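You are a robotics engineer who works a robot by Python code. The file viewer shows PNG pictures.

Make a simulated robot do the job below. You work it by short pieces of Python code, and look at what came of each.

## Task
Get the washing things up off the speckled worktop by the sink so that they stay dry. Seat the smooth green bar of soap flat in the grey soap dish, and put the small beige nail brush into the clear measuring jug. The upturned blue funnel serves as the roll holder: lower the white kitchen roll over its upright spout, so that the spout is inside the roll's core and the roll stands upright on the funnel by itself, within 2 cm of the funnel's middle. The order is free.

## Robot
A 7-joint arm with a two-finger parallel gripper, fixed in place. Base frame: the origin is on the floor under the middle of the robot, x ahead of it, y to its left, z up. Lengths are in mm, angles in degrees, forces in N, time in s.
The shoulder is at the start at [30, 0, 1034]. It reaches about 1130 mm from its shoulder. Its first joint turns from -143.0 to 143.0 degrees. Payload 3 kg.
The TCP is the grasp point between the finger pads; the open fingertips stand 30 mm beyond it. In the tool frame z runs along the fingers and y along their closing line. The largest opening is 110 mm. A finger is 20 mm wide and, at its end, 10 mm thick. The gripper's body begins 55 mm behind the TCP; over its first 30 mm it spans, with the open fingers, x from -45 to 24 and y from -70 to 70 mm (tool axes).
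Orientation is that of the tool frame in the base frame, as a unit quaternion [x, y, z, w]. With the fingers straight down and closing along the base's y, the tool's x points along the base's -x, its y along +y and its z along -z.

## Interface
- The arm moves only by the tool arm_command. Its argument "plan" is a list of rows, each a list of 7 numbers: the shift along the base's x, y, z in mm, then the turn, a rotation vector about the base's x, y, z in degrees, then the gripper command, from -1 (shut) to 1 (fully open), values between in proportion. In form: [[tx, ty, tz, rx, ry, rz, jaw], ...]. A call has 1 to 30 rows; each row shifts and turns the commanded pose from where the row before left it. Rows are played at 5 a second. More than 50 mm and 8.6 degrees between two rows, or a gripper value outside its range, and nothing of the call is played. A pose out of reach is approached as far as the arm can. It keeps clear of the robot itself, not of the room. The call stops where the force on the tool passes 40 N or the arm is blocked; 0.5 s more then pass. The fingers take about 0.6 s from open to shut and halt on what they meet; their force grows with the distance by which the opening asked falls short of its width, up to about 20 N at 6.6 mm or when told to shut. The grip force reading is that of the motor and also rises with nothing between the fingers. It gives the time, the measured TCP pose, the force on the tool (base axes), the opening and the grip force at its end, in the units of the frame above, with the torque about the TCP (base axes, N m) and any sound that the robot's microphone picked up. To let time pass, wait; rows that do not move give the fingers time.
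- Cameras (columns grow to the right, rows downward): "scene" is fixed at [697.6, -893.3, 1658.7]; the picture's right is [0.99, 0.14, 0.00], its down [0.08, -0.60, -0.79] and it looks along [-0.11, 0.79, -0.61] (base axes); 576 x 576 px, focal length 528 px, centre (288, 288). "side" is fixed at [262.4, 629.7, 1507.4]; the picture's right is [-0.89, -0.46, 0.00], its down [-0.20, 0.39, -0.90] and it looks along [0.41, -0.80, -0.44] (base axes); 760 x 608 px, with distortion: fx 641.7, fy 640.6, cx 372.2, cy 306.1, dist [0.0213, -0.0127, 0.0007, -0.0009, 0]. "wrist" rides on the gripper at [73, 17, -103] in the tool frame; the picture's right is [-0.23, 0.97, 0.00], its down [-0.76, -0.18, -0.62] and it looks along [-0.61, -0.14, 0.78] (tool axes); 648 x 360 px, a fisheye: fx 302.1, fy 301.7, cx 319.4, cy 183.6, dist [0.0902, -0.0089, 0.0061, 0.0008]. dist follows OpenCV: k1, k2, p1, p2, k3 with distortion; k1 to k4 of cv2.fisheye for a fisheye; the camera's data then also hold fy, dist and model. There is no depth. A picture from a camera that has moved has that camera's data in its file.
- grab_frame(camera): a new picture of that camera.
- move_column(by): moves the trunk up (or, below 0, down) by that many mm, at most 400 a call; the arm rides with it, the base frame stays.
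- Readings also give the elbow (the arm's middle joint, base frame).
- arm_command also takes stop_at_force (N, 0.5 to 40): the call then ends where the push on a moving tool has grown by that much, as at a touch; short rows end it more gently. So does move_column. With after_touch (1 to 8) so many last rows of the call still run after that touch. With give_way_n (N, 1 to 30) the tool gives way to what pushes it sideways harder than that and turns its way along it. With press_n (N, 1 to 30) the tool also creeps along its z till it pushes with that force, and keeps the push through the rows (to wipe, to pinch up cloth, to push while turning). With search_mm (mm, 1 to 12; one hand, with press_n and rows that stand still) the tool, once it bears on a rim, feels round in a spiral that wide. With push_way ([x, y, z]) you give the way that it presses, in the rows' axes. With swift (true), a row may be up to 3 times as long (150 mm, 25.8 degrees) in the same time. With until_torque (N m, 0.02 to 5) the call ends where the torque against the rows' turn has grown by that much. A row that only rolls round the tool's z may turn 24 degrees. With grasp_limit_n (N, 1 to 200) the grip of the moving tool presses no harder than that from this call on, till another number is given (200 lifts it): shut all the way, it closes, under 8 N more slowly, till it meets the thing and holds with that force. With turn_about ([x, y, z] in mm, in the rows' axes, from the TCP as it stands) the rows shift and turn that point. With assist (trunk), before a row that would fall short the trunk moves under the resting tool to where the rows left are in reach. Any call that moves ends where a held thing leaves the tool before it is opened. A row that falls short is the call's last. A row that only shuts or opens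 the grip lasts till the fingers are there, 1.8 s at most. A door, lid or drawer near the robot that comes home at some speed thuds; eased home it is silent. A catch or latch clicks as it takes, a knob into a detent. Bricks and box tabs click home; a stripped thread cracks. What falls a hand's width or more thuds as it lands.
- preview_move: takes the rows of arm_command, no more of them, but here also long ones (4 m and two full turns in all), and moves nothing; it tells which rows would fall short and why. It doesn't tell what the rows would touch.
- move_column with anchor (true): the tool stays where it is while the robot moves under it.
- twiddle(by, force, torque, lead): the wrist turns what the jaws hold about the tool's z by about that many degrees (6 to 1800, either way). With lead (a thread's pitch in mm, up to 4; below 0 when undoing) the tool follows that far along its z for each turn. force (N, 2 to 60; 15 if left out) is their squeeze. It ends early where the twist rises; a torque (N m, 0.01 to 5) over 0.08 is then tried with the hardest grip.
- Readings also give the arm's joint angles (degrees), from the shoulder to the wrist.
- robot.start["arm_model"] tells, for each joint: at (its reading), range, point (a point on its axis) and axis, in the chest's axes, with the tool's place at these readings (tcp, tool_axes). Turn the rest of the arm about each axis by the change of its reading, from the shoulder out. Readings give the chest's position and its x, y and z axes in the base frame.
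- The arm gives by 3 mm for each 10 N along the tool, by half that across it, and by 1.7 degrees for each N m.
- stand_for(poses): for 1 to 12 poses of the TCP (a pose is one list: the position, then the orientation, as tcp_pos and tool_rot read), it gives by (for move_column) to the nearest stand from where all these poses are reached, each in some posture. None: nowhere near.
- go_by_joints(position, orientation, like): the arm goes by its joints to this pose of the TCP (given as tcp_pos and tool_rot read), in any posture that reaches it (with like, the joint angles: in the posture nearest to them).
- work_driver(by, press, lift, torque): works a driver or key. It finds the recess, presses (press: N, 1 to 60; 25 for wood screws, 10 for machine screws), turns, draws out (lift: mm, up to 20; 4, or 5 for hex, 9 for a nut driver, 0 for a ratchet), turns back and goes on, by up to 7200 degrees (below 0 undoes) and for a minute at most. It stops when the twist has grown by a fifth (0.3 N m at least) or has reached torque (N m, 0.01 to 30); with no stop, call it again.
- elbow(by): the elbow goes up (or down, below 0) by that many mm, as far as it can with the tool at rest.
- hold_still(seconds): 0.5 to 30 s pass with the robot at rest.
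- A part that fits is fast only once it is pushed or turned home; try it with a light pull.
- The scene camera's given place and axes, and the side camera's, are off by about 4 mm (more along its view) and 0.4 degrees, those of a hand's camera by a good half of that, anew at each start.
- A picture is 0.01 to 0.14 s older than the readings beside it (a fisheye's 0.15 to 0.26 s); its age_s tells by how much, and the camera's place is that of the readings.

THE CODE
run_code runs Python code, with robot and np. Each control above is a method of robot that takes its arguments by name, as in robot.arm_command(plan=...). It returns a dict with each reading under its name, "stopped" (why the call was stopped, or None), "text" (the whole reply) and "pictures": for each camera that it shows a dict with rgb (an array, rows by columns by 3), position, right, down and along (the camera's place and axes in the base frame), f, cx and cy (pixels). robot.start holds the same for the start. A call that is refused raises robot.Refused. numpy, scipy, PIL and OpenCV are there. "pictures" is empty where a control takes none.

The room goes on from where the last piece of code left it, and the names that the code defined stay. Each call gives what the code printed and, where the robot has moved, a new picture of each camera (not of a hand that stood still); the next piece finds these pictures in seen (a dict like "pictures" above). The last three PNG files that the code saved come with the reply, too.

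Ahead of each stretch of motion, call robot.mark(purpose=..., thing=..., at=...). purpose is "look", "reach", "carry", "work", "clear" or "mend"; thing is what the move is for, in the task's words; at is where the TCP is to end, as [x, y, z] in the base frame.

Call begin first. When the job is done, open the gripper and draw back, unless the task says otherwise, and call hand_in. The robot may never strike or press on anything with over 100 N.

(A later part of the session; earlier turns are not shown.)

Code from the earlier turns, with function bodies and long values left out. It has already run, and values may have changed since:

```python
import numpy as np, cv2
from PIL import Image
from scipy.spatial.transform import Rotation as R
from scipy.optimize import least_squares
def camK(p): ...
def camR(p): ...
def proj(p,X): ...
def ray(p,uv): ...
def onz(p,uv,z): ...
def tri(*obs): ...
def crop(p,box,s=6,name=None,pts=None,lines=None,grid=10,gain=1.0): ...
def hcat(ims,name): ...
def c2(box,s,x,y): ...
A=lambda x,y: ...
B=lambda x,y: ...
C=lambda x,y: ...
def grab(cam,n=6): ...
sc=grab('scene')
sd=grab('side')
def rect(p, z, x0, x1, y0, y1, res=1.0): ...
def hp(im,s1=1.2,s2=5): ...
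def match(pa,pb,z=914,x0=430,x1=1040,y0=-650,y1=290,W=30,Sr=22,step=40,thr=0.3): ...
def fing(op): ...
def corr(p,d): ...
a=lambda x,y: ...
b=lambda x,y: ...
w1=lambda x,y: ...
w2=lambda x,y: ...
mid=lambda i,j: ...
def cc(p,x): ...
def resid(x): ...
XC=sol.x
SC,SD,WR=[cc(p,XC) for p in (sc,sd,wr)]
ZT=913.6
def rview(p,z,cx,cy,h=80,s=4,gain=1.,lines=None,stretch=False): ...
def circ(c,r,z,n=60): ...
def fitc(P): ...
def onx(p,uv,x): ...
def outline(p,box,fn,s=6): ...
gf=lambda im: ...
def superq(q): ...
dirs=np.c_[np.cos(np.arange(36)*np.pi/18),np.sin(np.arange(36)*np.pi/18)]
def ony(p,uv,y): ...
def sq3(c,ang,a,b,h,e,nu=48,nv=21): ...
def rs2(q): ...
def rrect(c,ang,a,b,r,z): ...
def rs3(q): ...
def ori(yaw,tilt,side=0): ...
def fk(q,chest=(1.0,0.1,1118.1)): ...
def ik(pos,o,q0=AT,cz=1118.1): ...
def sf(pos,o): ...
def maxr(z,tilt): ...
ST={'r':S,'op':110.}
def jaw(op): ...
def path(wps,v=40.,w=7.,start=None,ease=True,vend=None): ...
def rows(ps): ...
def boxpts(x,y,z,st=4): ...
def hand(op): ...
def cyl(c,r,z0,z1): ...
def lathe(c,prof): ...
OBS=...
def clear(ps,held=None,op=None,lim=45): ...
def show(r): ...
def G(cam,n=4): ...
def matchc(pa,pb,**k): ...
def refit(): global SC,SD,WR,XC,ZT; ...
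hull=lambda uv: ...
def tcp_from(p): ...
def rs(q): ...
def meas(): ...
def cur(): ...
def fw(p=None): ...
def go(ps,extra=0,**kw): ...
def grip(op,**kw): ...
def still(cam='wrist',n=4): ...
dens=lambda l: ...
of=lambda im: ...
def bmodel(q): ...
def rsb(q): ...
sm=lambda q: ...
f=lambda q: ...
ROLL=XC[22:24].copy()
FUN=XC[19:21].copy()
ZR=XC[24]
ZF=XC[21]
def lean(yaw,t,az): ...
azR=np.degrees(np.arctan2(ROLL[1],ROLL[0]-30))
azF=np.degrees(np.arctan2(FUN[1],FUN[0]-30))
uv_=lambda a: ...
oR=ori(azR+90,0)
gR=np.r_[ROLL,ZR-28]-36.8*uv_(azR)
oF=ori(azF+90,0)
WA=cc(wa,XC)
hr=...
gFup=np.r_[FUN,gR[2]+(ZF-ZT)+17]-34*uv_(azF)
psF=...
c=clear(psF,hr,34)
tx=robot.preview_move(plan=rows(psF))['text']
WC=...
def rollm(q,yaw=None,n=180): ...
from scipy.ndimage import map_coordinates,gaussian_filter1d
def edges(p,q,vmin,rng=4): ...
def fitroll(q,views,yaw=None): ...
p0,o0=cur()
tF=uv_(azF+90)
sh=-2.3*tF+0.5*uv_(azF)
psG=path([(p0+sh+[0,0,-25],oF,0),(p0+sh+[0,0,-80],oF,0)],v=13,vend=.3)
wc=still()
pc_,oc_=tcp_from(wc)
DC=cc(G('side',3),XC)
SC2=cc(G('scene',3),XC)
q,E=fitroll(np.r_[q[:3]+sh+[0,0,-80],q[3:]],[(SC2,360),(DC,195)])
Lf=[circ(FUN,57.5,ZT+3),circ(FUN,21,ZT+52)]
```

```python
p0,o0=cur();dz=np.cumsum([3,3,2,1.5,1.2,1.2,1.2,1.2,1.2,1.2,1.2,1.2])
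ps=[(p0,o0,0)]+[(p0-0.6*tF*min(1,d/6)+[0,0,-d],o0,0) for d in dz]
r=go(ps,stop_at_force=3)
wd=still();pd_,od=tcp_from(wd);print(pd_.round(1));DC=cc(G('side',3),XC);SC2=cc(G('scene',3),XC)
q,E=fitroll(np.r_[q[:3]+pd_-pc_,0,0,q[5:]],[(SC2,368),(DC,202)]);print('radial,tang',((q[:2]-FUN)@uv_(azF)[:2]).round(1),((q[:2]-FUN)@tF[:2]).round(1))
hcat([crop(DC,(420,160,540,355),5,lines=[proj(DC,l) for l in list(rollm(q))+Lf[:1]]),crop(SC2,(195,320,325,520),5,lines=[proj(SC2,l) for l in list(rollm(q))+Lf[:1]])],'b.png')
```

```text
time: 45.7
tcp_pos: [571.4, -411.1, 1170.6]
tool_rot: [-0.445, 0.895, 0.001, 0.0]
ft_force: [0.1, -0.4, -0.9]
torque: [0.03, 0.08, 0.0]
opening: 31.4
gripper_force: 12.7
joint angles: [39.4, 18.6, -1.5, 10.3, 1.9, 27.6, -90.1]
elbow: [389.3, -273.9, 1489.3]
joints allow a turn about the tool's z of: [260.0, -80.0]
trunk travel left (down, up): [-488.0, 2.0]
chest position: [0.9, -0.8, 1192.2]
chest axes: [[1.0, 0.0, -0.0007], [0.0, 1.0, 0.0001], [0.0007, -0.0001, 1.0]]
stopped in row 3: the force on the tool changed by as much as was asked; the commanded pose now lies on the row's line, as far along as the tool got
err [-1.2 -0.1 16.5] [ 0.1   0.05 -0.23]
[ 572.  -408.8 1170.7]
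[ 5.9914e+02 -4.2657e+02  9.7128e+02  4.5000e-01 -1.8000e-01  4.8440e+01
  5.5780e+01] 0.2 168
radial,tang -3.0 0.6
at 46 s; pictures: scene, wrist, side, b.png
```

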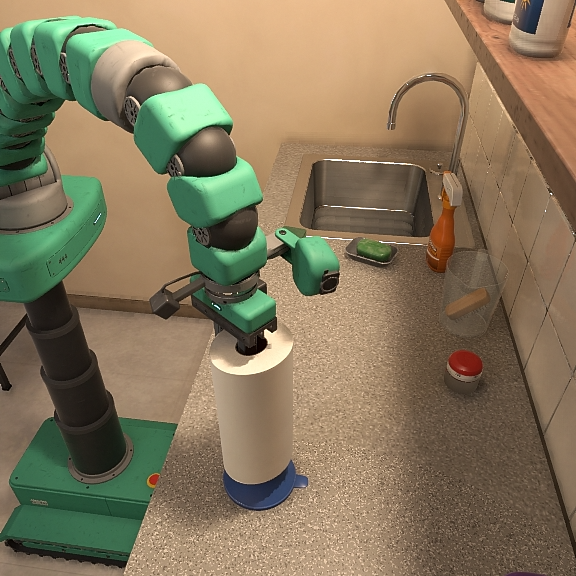

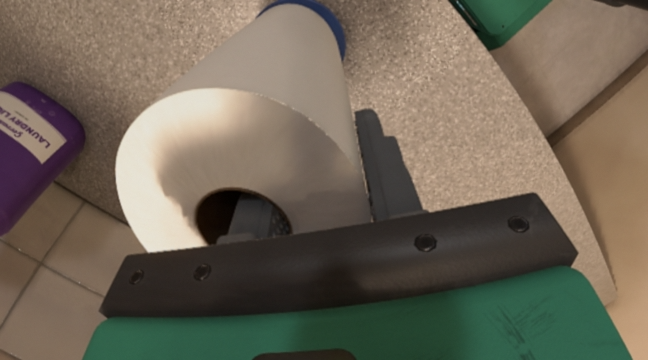

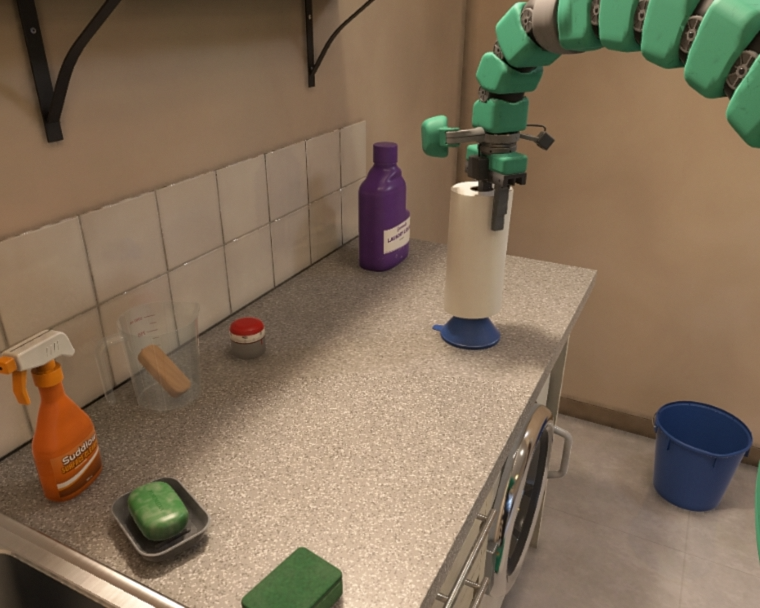

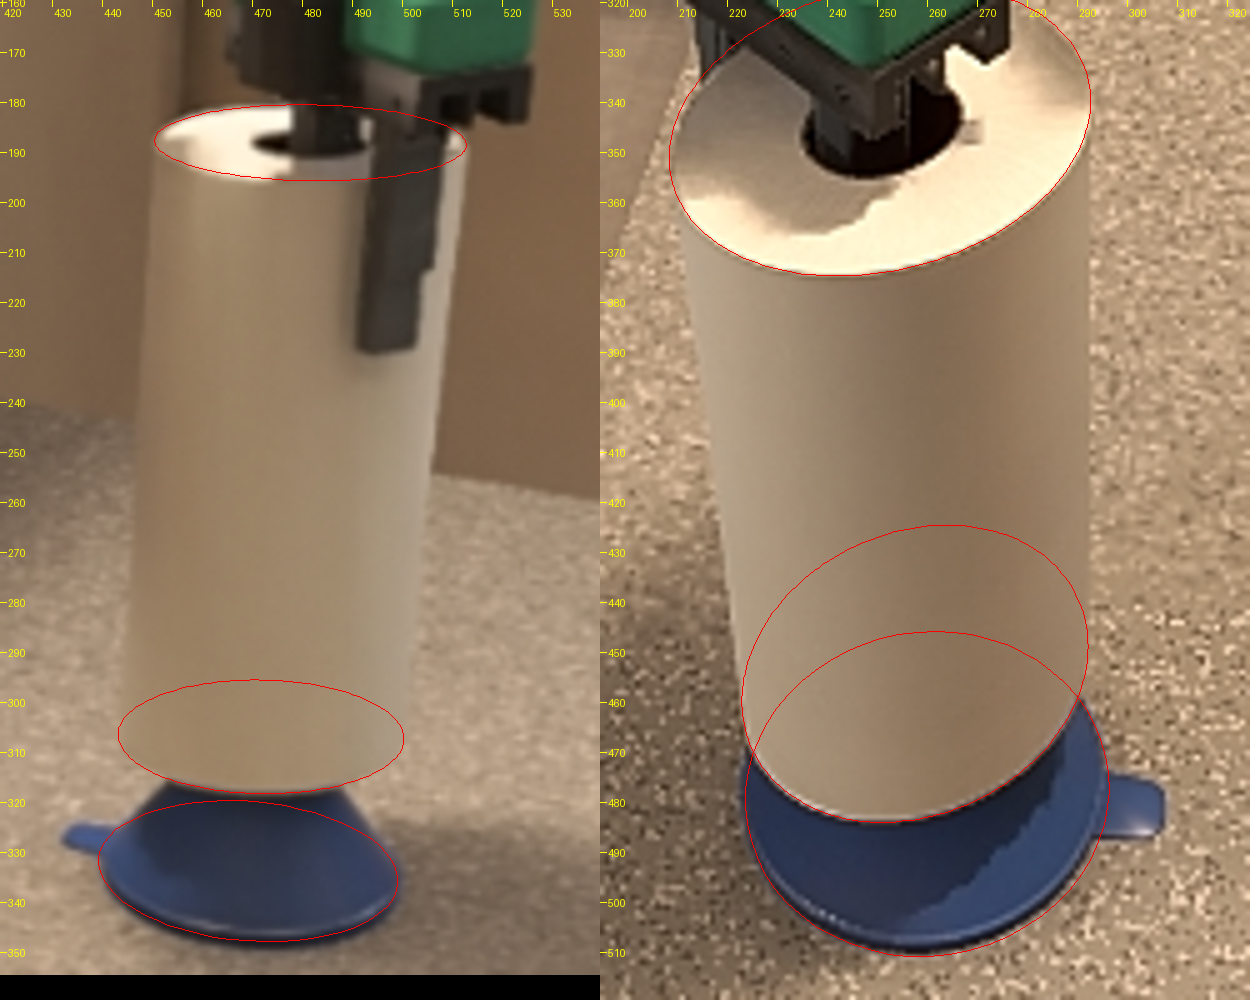

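```python
bf=lambda im:(im[...,2]>1.0*im[...,0])
def fout(p,b): return outline(p,b,bf)
F0=[fout(SC,(215,415,320,520)),fout(SD,(425,265,510,355))];F1=[fout(SC2,(215,415,320,520)),fout(DC,(425,265,510,355))]
dd=dirs[dirs[:,1]>0.05]
def fm(c): return np.vstack([circ(c,57.5,ZT+3),circ(c+np.array([66,0]),10,ZT+3)])
f=lambda d:np.concatenate([((b@dd.T).max(0)-(a@dd.T).max(0))-((proj(p,fm(FUN+d))@dd.T).max(0)-(proj(p,fm(FUN))@dd.T).max(0)) for p,a,b in zip((SC,SD),F0,F1)])
s=least_squares(f,[0,0],loss='soft_l1',f_scale=.3);FUN2=FUN+s.x;print('funnel shift',s.x.round(2),FUN2.round(1),'roll - funnel',(q[:2]-FUN2).round(1))
# cone profile from the start side picture
im=np.array(crop(SD,(425,265,510,355),8,grid=0)).astype(float);m=bf(im)
for h in(30,40,50,55,60,65,70,75,90,120):
    for rr in np.arange(3,50,.25):
        uv=((proj(SD,circ(FUN,rr,ZT+h))-[425,265]+.5)*8).astype(int)
        if not m[uv[:,1],uv[:,0]].all():break
    print(h,rr,end='; ')
print();print('core radius',fitc(onz(WA,[c2((130,0),4,*p) for p in[(399,490),(430,418),(520,384),(610,410),(668,480),(670,560),(620,615),(420,570)]],ZR)))
```

```text
funnel shift [-1.85  1.58] [ 599.3 -427.2] roll - funnel [-0.2  0.7]
30 39.25; 40 32.0; 50 24.75; 55 21.0; 60 17.5; 65 13.5; 70 9.75; 75 7.75; 90 6.75; 120 5.25; 
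core radius (array([ 746.8, -303.8]), np.float64(20.38))
at 46 s; pictures: none, as the robot has not moved
```

```python
ST['cmd']=(np.array([572.6,-411.0,1170.7]),oF);p0,o0=cur()
ps=[(p0,o0,0)]+[(p0+[0,0,-d],o0,0) for d in np.arange(1,12)*0.8]
r=go(ps,stop_at_force=3.5)
we=still();pe_,oe=tcp_from(we);print(pe_.round(1));DC=cc(G('side',3),XC);SC2=cc(G('scene',3),XC)
q,E=fitroll(np.r_[q[:3]+pe_-pd_,0,0,q[5:]],[(SC2,370),(DC,204)])
def funshift(Sx,Dx):
    F1=[fout(Sx,(215,415,320,520)),fout(Dx,(425,265,510,355))]
    f=lambda d:np.concatenate([((b@dd.T).max(0)-(a@dd.T).max(0))-((proj(p,fm(FUN+d))@dd.T).max(0)-(proj(p,fm(FUN))@dd.T).max(0)) for p,a,b in zip((SC,SD),F0,F1)])
    return FUN+least_squares(f,[0,0],loss='soft_l1',f_scale=.3).x
FUN2=funshift(SC2,DC);print('funnel',FUN2.round(1),'roll - funnel',(q[:2]-FUN2).round(1),'h',(q[2]-ZT).round(1))
hcat([crop(DC,(420,160,540,355),5,lines=[proj(DC,l) for l in list(rollm(q))]),crop(SC2,(195,320,325,520),5,lines=[proj(SC2,l) for l in list(rollm(q))])],'b.png')
```

```text
time: 47.1
tcp_pos: [571.7, -412.9, 1172.0]
tool_rot: [-0.445, 0.895, 0.001, 0.0]
ft_force: [0.6, -0.2, -1.8]
torque: [0.06, 0.08, -0.02]
opening: 31.4
gripper_force: 12.8
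joint angles: [39.5, 18.7, -1.5, 10.3, 1.8, 27.6, -90.2]
elbow: [388.2, -275.5, 1490.3]
joints allow a turn about the tool's z of: [260.0, -80.0]
trunk travel left (down, up): [-488.0, 2.0]
chest position: [1.0, -0.7, 1192.2]
chest axes: [[1.0, 0.0, -0.0007], [0.0, 1.0, 0.0001], [0.0007, -0.0001, 1.0]]
stopped in row 5: the force on the tool changed by as much as was asked; the commanded pose now lies on the row's line, as far along as the tool got
err [-0.9 -1.9 10.1] [ 0.1   0.05 -0.23]
[ 572.9 -410.8 1171. ]
[ 5.9878e+02 -4.2855e+02  9.7140e+02 -3.9000e-01 -3.9000e-01  4.8230e+01
  5.5500e+01] 0.04 165
funnel [ 599.1 -428. ] roll - funnel [-0.3 -0.5] h 62.3
at 47 s; pictures: scene, wrist, side, b.png
```

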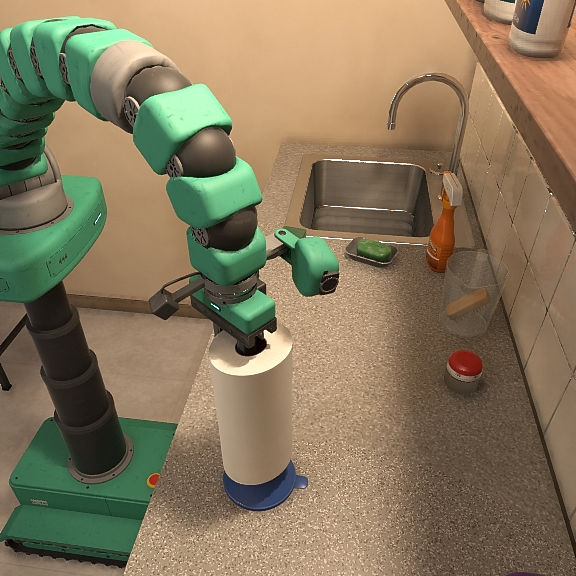

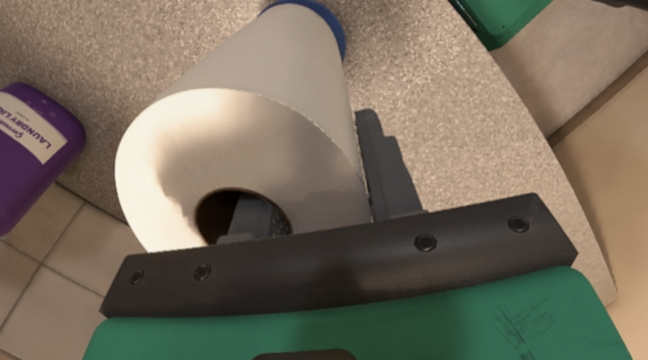

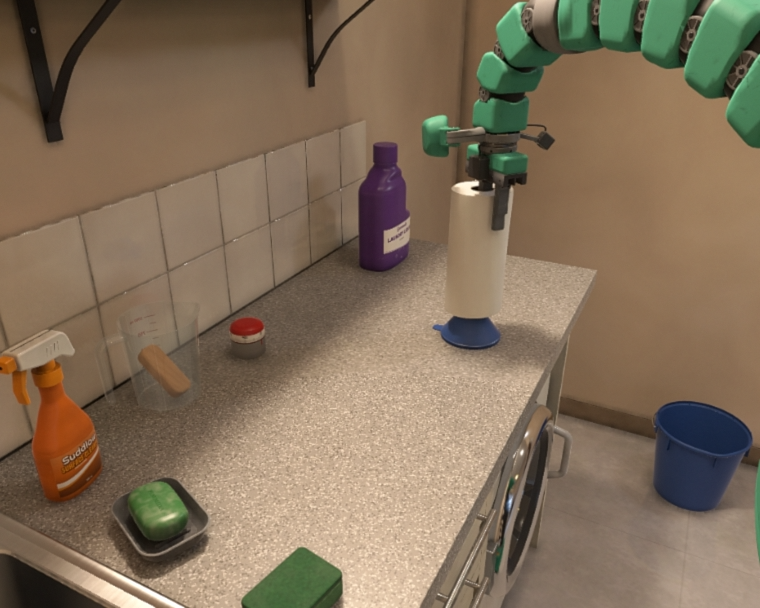

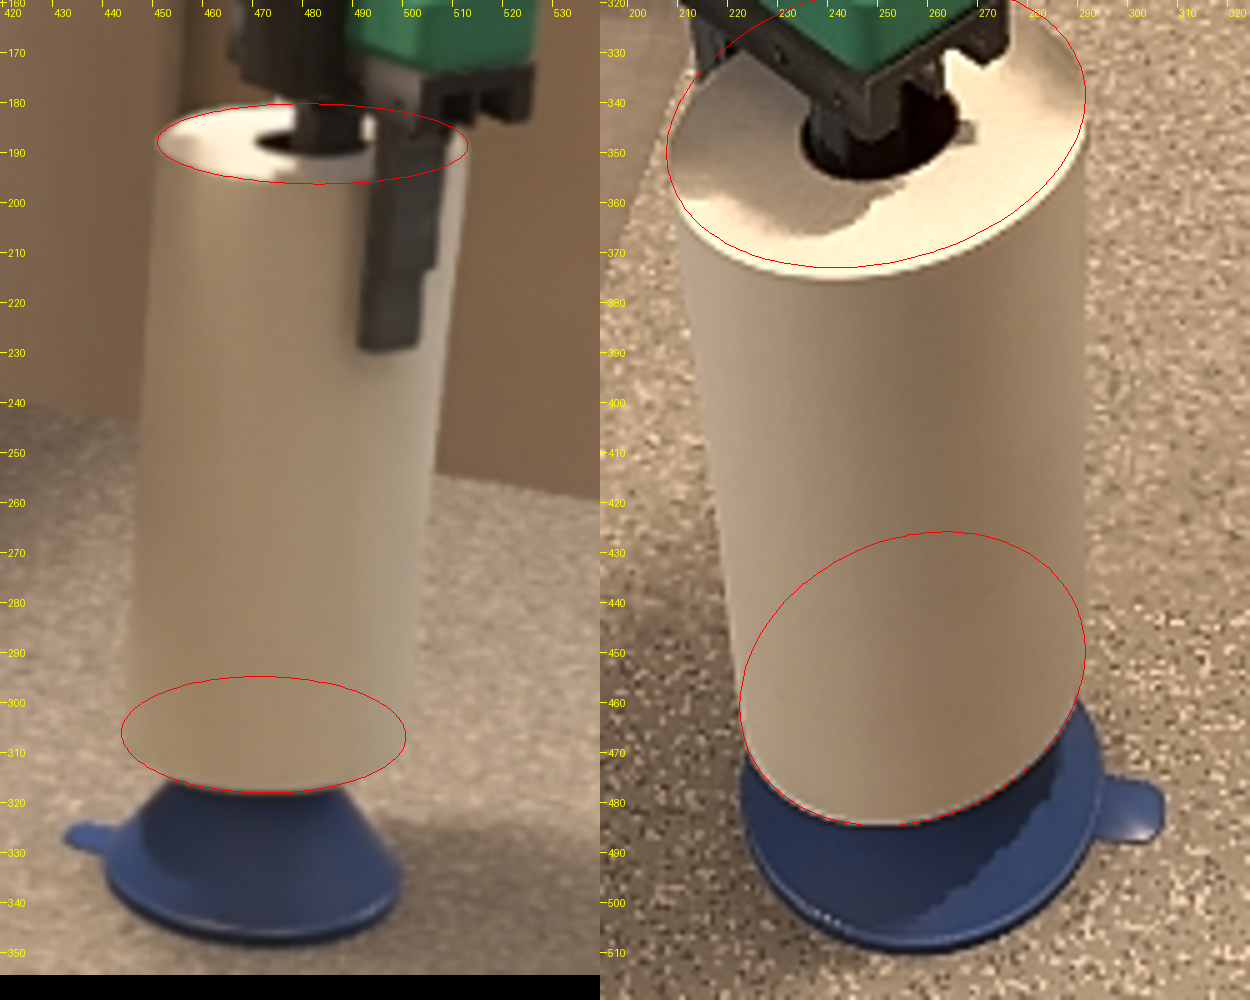

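```python
ST['cmd']=(np.array([572.6,-411.0,1171.0]),oF);p0,o0=cur();uF=uv_(azF)
robot.mark(purpose='clear',thing='white kitchen roll on the funnel',at=[float(v) for v in (p0-4*uF+[0,0,85]).round(1)])
ps=[(p0,o0,0)]+[(p0-a*uF+[0,0,-d],o0,op) for a,d,op in[(0,1.2,33),(1.3,2,36.5),(2.8,2.6,40),(3.8,3,44),(4.3,3,49),(4.5,3,55)]]
r=go(ps,extra=1)
wf=still();pf_,of_=tcp_from(wf);print(pf_.round(1));DC=cc(G('side',3),XC);SC2=cc(G('scene',3),XC)
q,E=fitroll(np.r_[FUN2,q[2]-5,0,0,55,55],[(SC2,375),(DC,208)])
FUN2=funshift(SC2,DC);print('funnel',FUN2.round(1),'roll - funnel',(q[:2]-FUN2).round(1),'h',(q[2]-ZT).round(1))
hcat([crop(DC,(420,160,540,355),5,lines=[proj(DC,l) for l in list(rollm(q))]),crop(SC2,(195,320,325,520),5,lines=[proj(SC2,l) for l in list(rollm(q))])],'b.png')
crop(wf,(80,0,460,270),3,'a.png',grid=20)
```

```text
time: 48.6
tcp_pos: [568.1, -408.3, 1168.4]
tool_rot: [-0.446, 0.895, -0.001, 0.0]
ft_force: [0.5, 0.7, -0.1]
torque: [0.02, 0.02, -0.01]
opening: 55.4
gripper_force: 0.2
joint angles: [39.4, 18.3, -1.5, 10.9, 1.8, 27.1, -90.1]
elbow: [388.1, -274.8, 1491.8]
joints allow a turn about the tool's z of: [260.0, -80.0]
trunk travel left (down, up): [-488.0, 2.0]
chest position: [0.9, -0.7, 1192.2]
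chest axes: [[1.0, 0.0, -0.0006], [0.0, 1.0, 0.0001], [0.0006, -0.0001, 1.0]]
err [-0.9 -0.   0.4] [-0.1  -0.05 -0.12]
[ 568.9 -407.8 1169. ]
[ 6.0049e+02 -4.3085e+02  9.6631e+02  9.2000e-01 -1.8000e-01  5.5550e+01
  5.4800e+01] 0.08 159
funnel [ 600.6 -430.1] roll - funnel [-0.1 -0.7] h 57.2
at 49 s; pictures: scene, wrist, side, b.png, a.png
```

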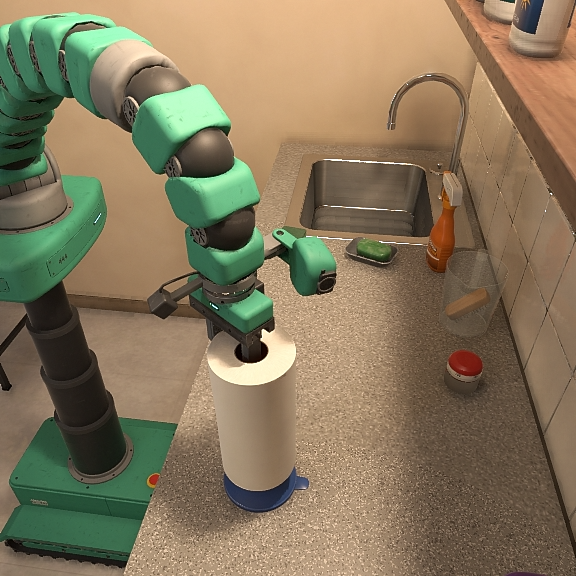

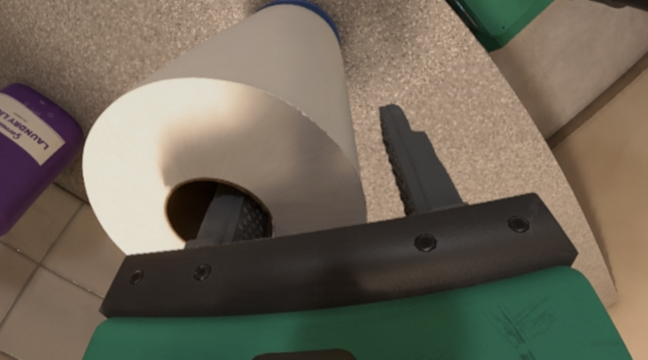

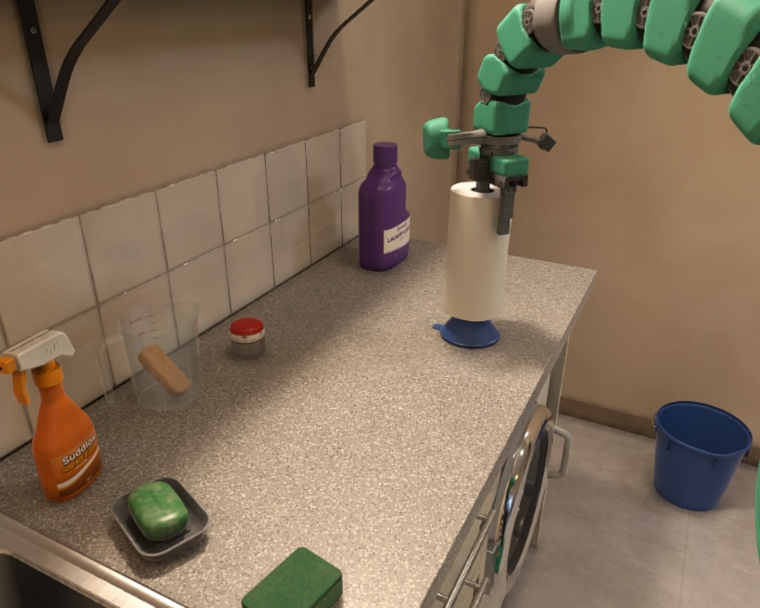

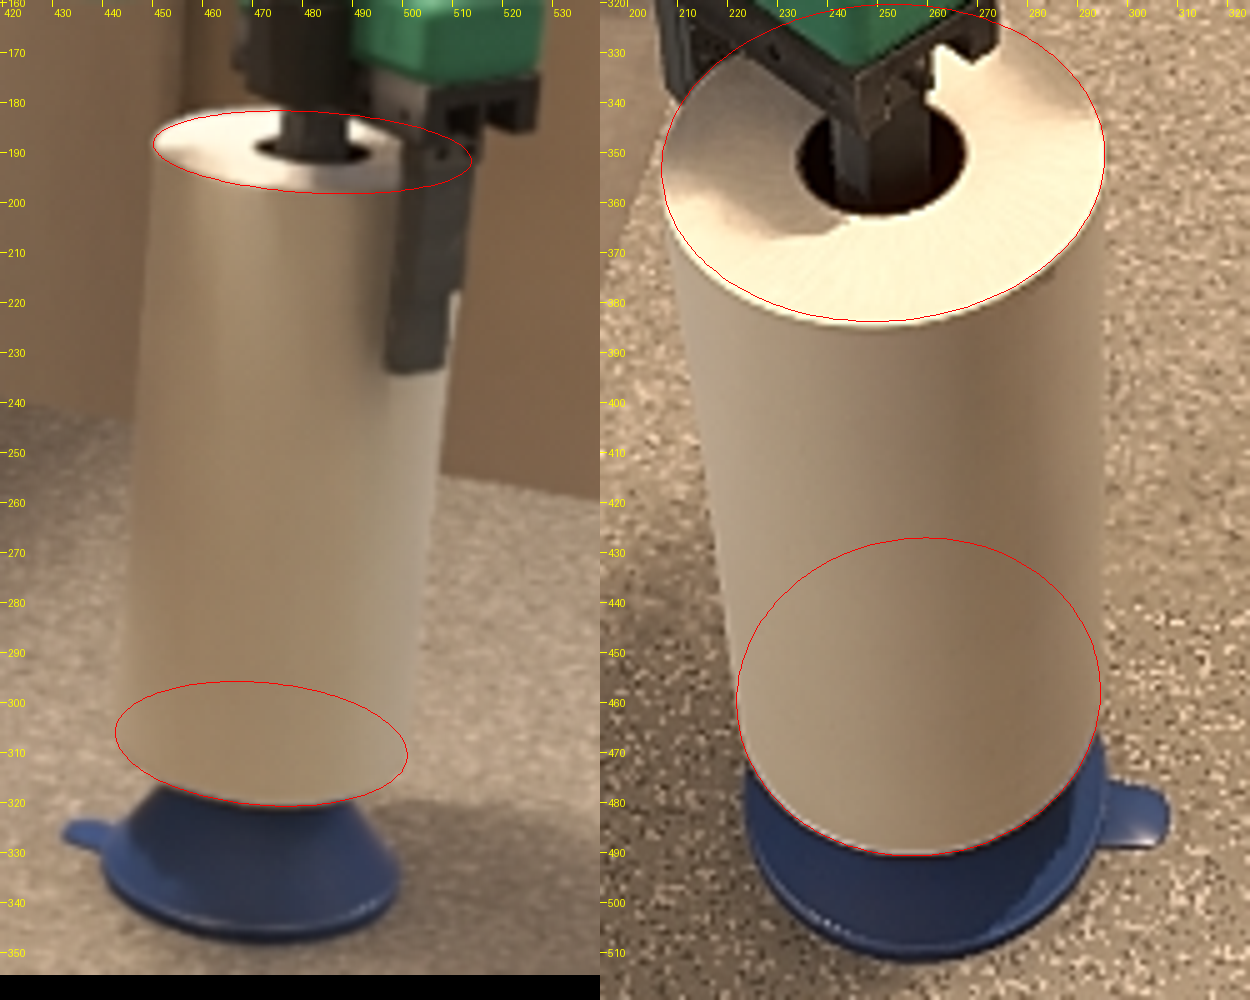

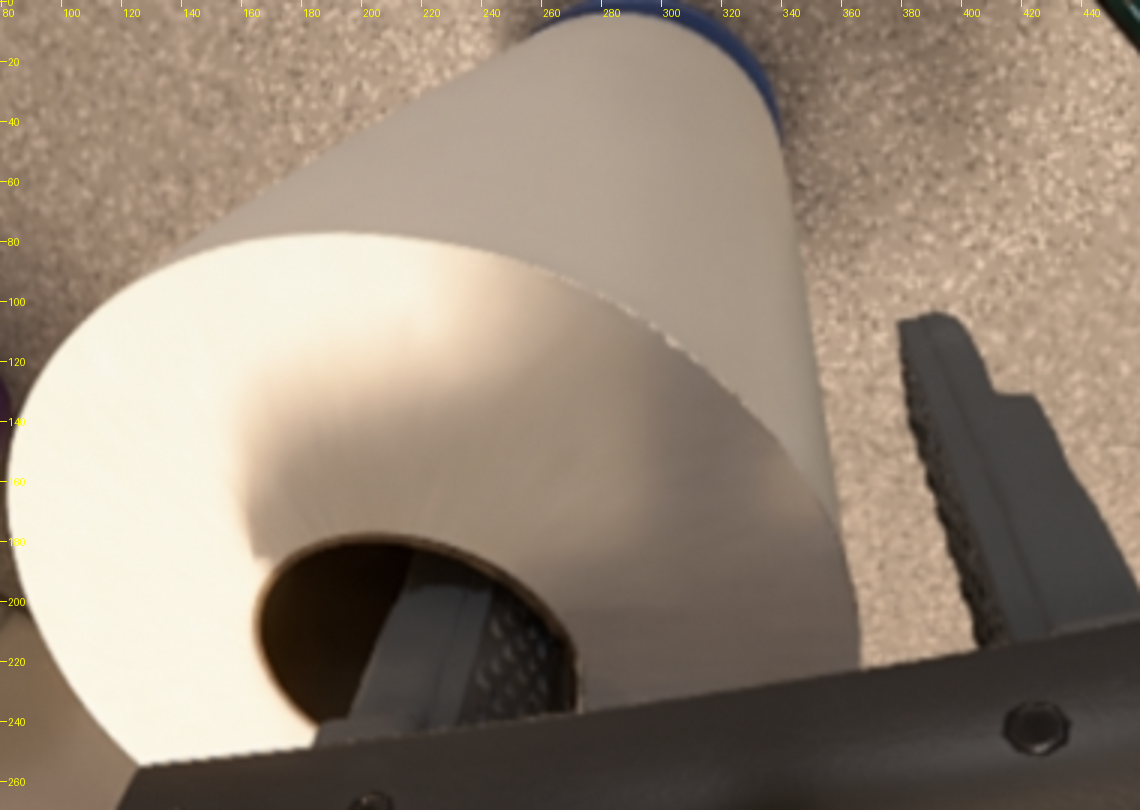

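```python
WF=cc(wf,XC)
inner=[c2((80,0),3,*p) for p in[(259,625),(272,580),(315,548),(375,537),(440,547),(505,580),(555,630),(576,680),(272,678),(305,718)]]
outer=[c2((80,0),3,*p) for p in[(7,490),(30,390),(100,303),(200,251),(330,232),(450,243),(560,275),(670,340),(770,425),(832,520),(859,640),(30,610),(90,712)]]
f=lambda x:np.r_[np.hypot(*(onz(WF,inner,x[2])[:,:2]-x[:2]).T)-x[3],np.hypot(*(onz(WF,outer,x[2])[:,:2]-x[:2]).T)-55.4]
s=least_squares(f,[600,-435,1195,20.4]);print(s.x.round(1),s.fun.std().round(2),'in tool',of_.inv().apply(s.x[:3]-pf_).round(1))
# finger pad corners in the same wrist model
for uv in [c2((80,0),3,897,321),c2((130,0),4,540,516),c2((130,0),4,587,645)]:
    print(of_.inv().apply(onz(WF,uv,pf_[2]-30)-pf_).round(1))
wg=G('wrist',4)
hcat([crop(wf,(150,160,300,260),5,gain=2),crop(SC2,(228,330,274,368),12,gain=1.8)],'a.png')
print(np.abs(wg['rgb'].astype(float)-wf['rgb']).mean())
a_=cv2.cvtColor(wf['rgb'][60:230,70:300],cv2.COLOR_RGB2GRAY).astype(np.float32);b_=cv2.cvtColor(wg['rgb'][60:230,70:300],cv2.COLOR_RGB2GRAY).astype(np.float32);print(cv2.phaseCorrelate(a_,b_))
```

```text
[ 597.6 -434.7 1197.    20.5] 0.26 in tool [  4.1 -39.1 -28. ]
[ 9.4 30.2 30. ]
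[  9.7 -27.2  30. ]
[-10.5 -27.3  30. ]
0.43804869684499315
((-0.012666128944800903, 0.006277601255135323), 0.9913518472954079)
at 49 s; pictures: a.png
```

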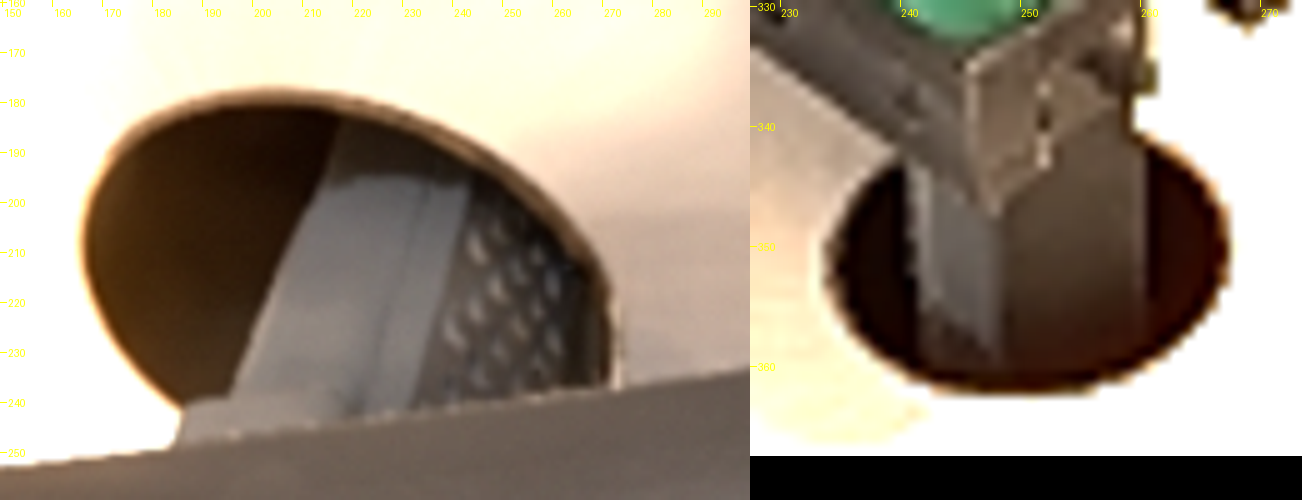

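```python
p0,o0=cur();shf=oF.apply([4,-4,0])
ps=[(p0,o0,55)]+[(p0+shf*f+[0,0,h],o0,55) for f,h in[(.4,1.5),(.8,6),(1,13),(1,20)]]
r=go(ps)
wh=still();print(tcp_from(wh)[0].round(1));DH=cc(G('side',3),XC);SH=cc(G('scene',3),XC)
q2,E=fitroll(q,[(SH,375),(DH,208)])
hcat([crop(DH,(420,160,540,355),5,lines=[proj(DC,l) for l in list(rollm(q))]),crop(SH,(195,320,325,520),5,lines=[proj(SC2,l) for l in list(rollm(q))])],'b.png')
```

```text
time: 49.8
tcp_pos: [569.8, -415.2, 1189.2]
tool_rot: [-0.446, 0.895, -0.001, 0.001]
ft_force: [-0.2, 0.6, -0.1]
torque: [0.01, 0.0, -0.02]
opening: 55.4
gripper_force: 0.1
joint angles: [39.5, 18.4, -1.3, 9.8, 1.5, 28.4, -90.4]
elbow: [386.0, -276.4, 1498.6]
joints allow a turn about the tool's z of: [260.0, -80.0]
trunk travel left (down, up): [-488.0, 2.0]
chest position: [0.8, -0.7, 1192.2]
chest axes: [[1.0, 0.0, -0.0006], [0.0, 1.0, 0.0001], [0.0006, -0.0001, 1.0]]
err [ 0.  -1.3  1.2] [-0.05 -0.15 -0.12]
[ 569.3 -413.7 1189.7]
[ 6.0086e+02 -4.3057e+02  9.6612e+02  1.1200e+00 -2.9000e-01  5.5380e+01
  5.5250e+01] 0.06 156
at 50 s; pictures: scene, wrist, side, b.png
```

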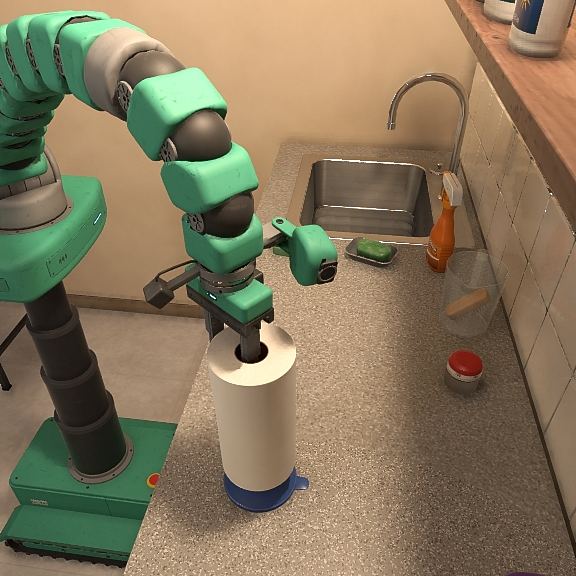

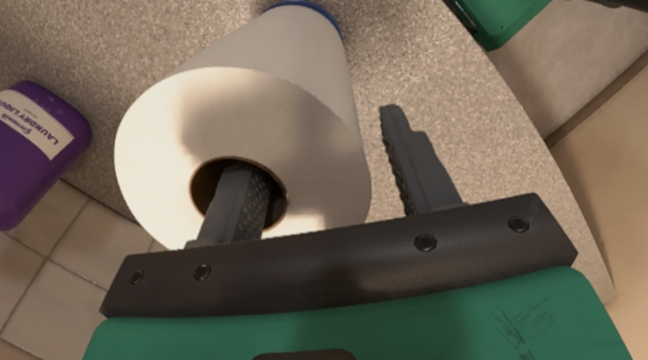

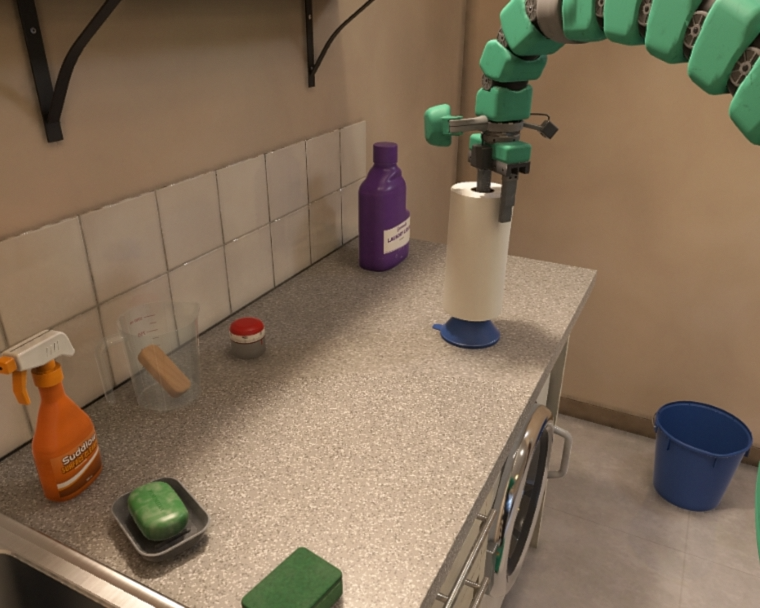

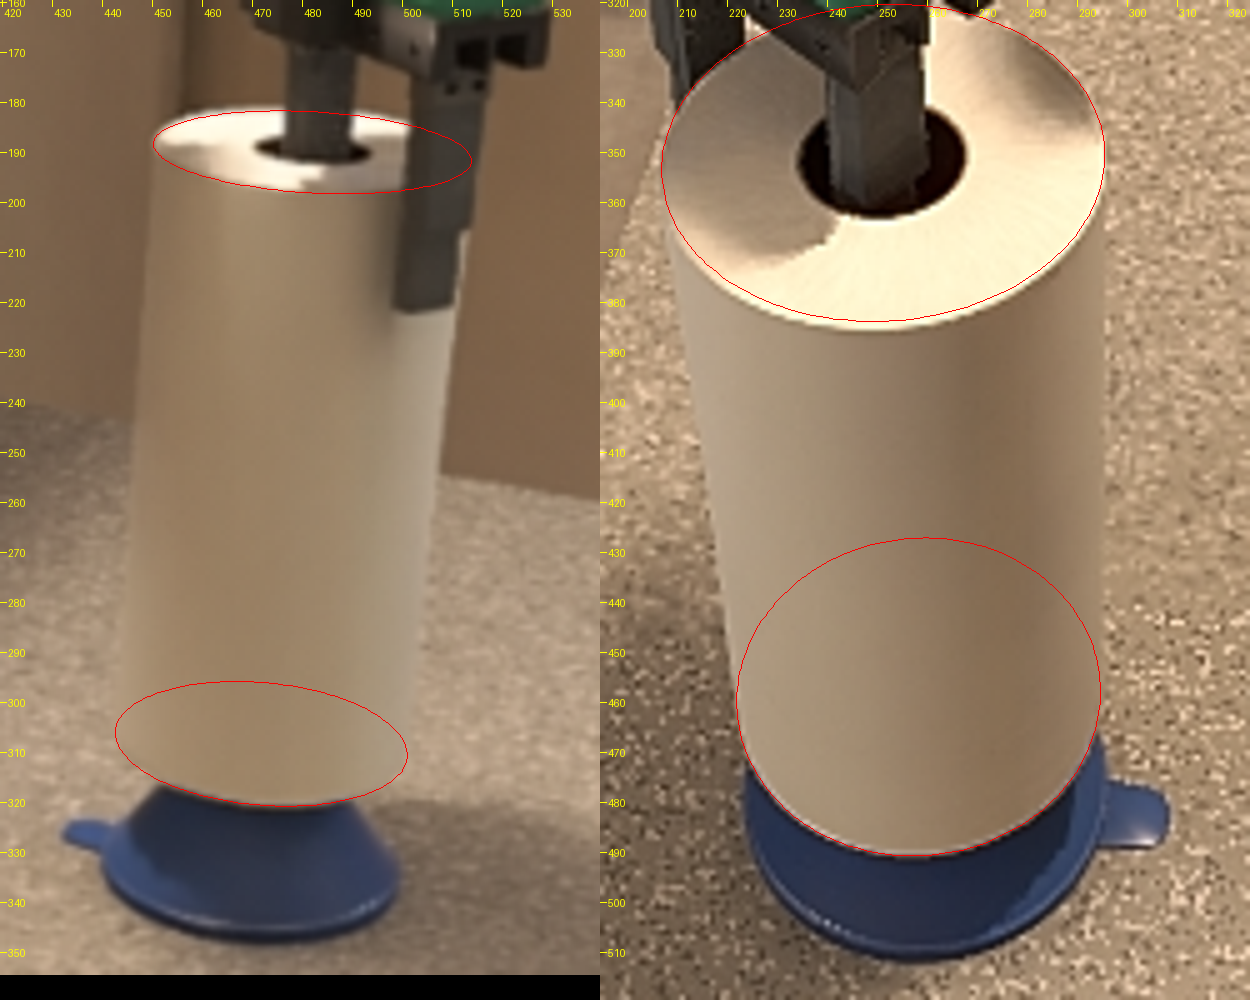

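```python
def topedge(p):
    g=p['rgb'].astype(float).mean(2)
    out=[]
    pr=g[376:396,243:256].mean(1);d=-np.diff(pr);k=d.argmax();w=np.clip(d[k-2:k+3],0,None);out.append(376.5+(w*np.arange(k-2,k+3)).sum()/w.sum())
    pr=g[347:357,286:304].mean(0);d=-np.diff(pr);k=d.argmax();w=np.clip(d[k-2:k+3],0,None);out.append(286.5+(w*np.arange(k-2,k+3)).sum()/w.sum())
    return np.round(out,2)
print(topedge(SC2),topedge(SH))
r=robot.hold_still(seconds=2);print(r['time'],r.get('mean force'))
S2=G('scene',3);print(topedge(S2))
wi=G('wrist',4)
a_=cv2.cvtColor(wh['rgb'][50:230,100:200],cv2.COLOR_RGB2GRAY).astype(np.float32);b_=cv2.cvtColor(wi['rgb'][50:230,100:200],cv2.COLOR_RGB2GRAY).astype(np.float32);print(cv2.phaseCorrelate(a_,b_),tcp_from(wi)[0].round(1))
```

```text
[384.74 295.48] [385.43 295.46]
51.8 [0.0, 0.01, 0.08]
[385.43 295.5 ]
((5.2425360940677095, -1.3119898765108076), 0.708124192767673) [ 569.1 -413.5 1189.3]
at 52 s; pictures: scene, wrist, side
```

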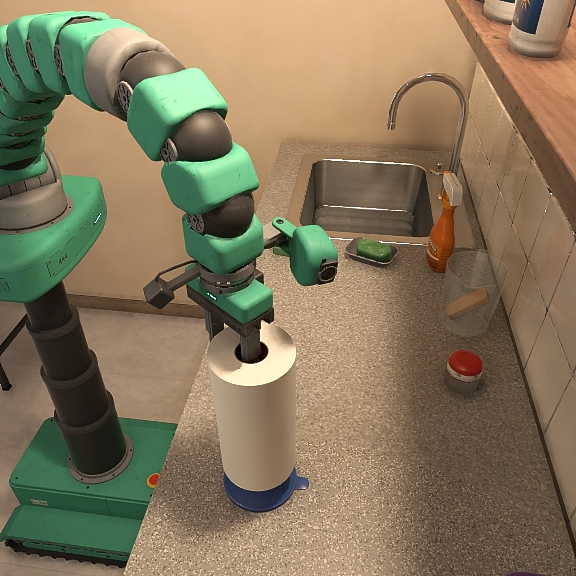

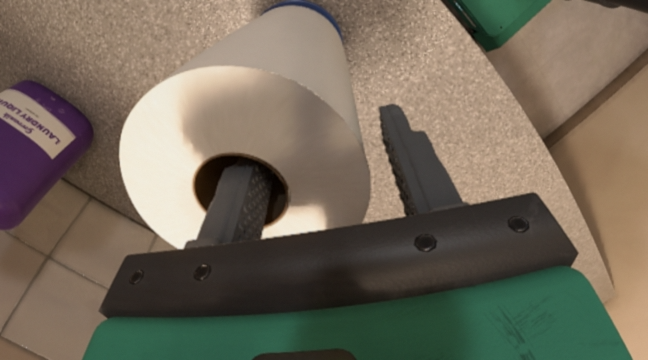

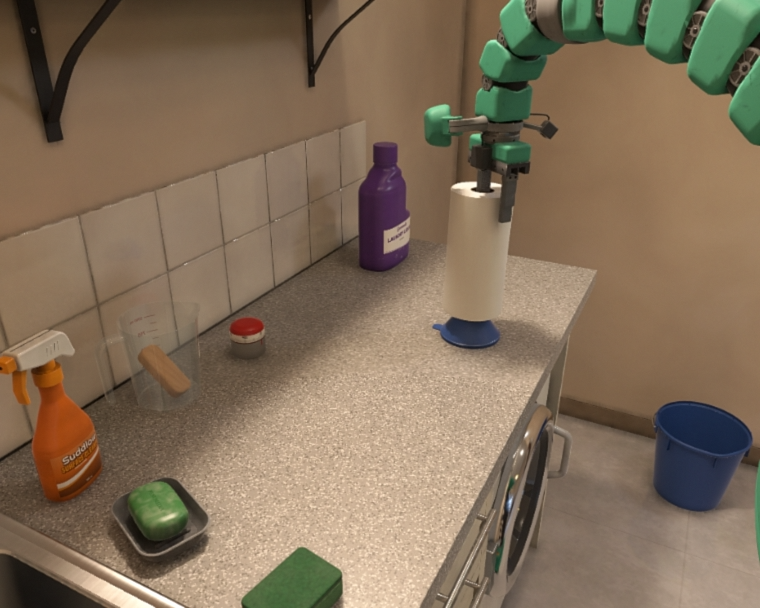

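```python
p0,o0=cur();end=p0-135*uF+[0,0,125]
ps=path([(p0+[0,0,25],oF,55),(p0+[0,0,58],oF,55),(p0-30*uF+[0,0,100],oF,75),(end,oF,110)],v=26,vend=.35)
OBS['roll']=lathe((598.8,-435.5),[(55.4,966),(55.4,1197),(20.4,1197),(20.4,966)])
print(clear(ps));tx=robot.preview_move(plan=rows(ps))['text'];print(tx)
if tx.startswith('every'):
    robot.mark(purpose='clear',thing='white kitchen roll on the funnel',at=[float(v) for v in end.round(1)])
    r=go(ps)
    DE=cc(G('side',3),XC);SE=cc(G('scene',3),XC);print(topedge(SE))
    q3,E=fitroll(q2,[(SE,375),(DE,208)]);FUN2=funshift(SE,DE);print('funnel',FUN2.round(1),'roll - funnel',(q3[:2]-FUN2).round(1),'h',(q3[2]-ZT).round(1))
    crop(DE,(0,130,560,608),2,'a.png',grid=0,gain=1.2);crop(SE,(190,160,530,530),3,'b.png',grid=0,gain=1.2)
    df=lambda a,b:Image.fromarray(np.clip(np.abs(a['rgb'].astype(float)*np.median(b['rgb']/(a['rgb']+.5))-b['rgb'])*3,0,255).astype(np.uint8))
    hcat([df(SE,sc),df(DE,sd)],'c.png')
```

```text
{('fing', 'roll'): (7.1, 2)}
every row is in reach
time: 54.7
tcp_pos: [460.4, -333.6, 1313.2]
tool_rot: [-0.447, 0.894, -0.002, -0.003]
ft_force: [-0.1, -0.5, -0.8]
torque: [0.01, -0.04, 0.01]
opening: 109.9
gripper_force: 0.1
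joint angles: [38.4, 9.0, -0.6, 17.2, 0.8, 28.1, -91.1]
elbow: [281.4, -191.5, 1624.3]
joints allow a turn about the tool's z of: [270.0, -90.0]
trunk travel left (down, up): [-488.0, 2.0]
chest position: [-0.3, 0.6, 1193.5]
chest axes: [[1.0, 0.0, -0.0004], [0.0, 1.0, 0.0001], [0.0004, -0.0001, 1.0]]
err [-1.4 -0.8  0.2] [-0.36  0.21  0.03]
[385.44 295.5 ]
[ 6.0096e+02 -4.3054e+02  9.6628e+02  1.0000e+00 -3.9000e-01  5.5440e+01
  5.5430e+01] 0.03 171
funnel [ 600.6 -430.1] roll - funnel [ 0.4 -0.4] h 57.2
at 55 s; pictures: scene, wrist, side, a.png, b.png, c.png
```

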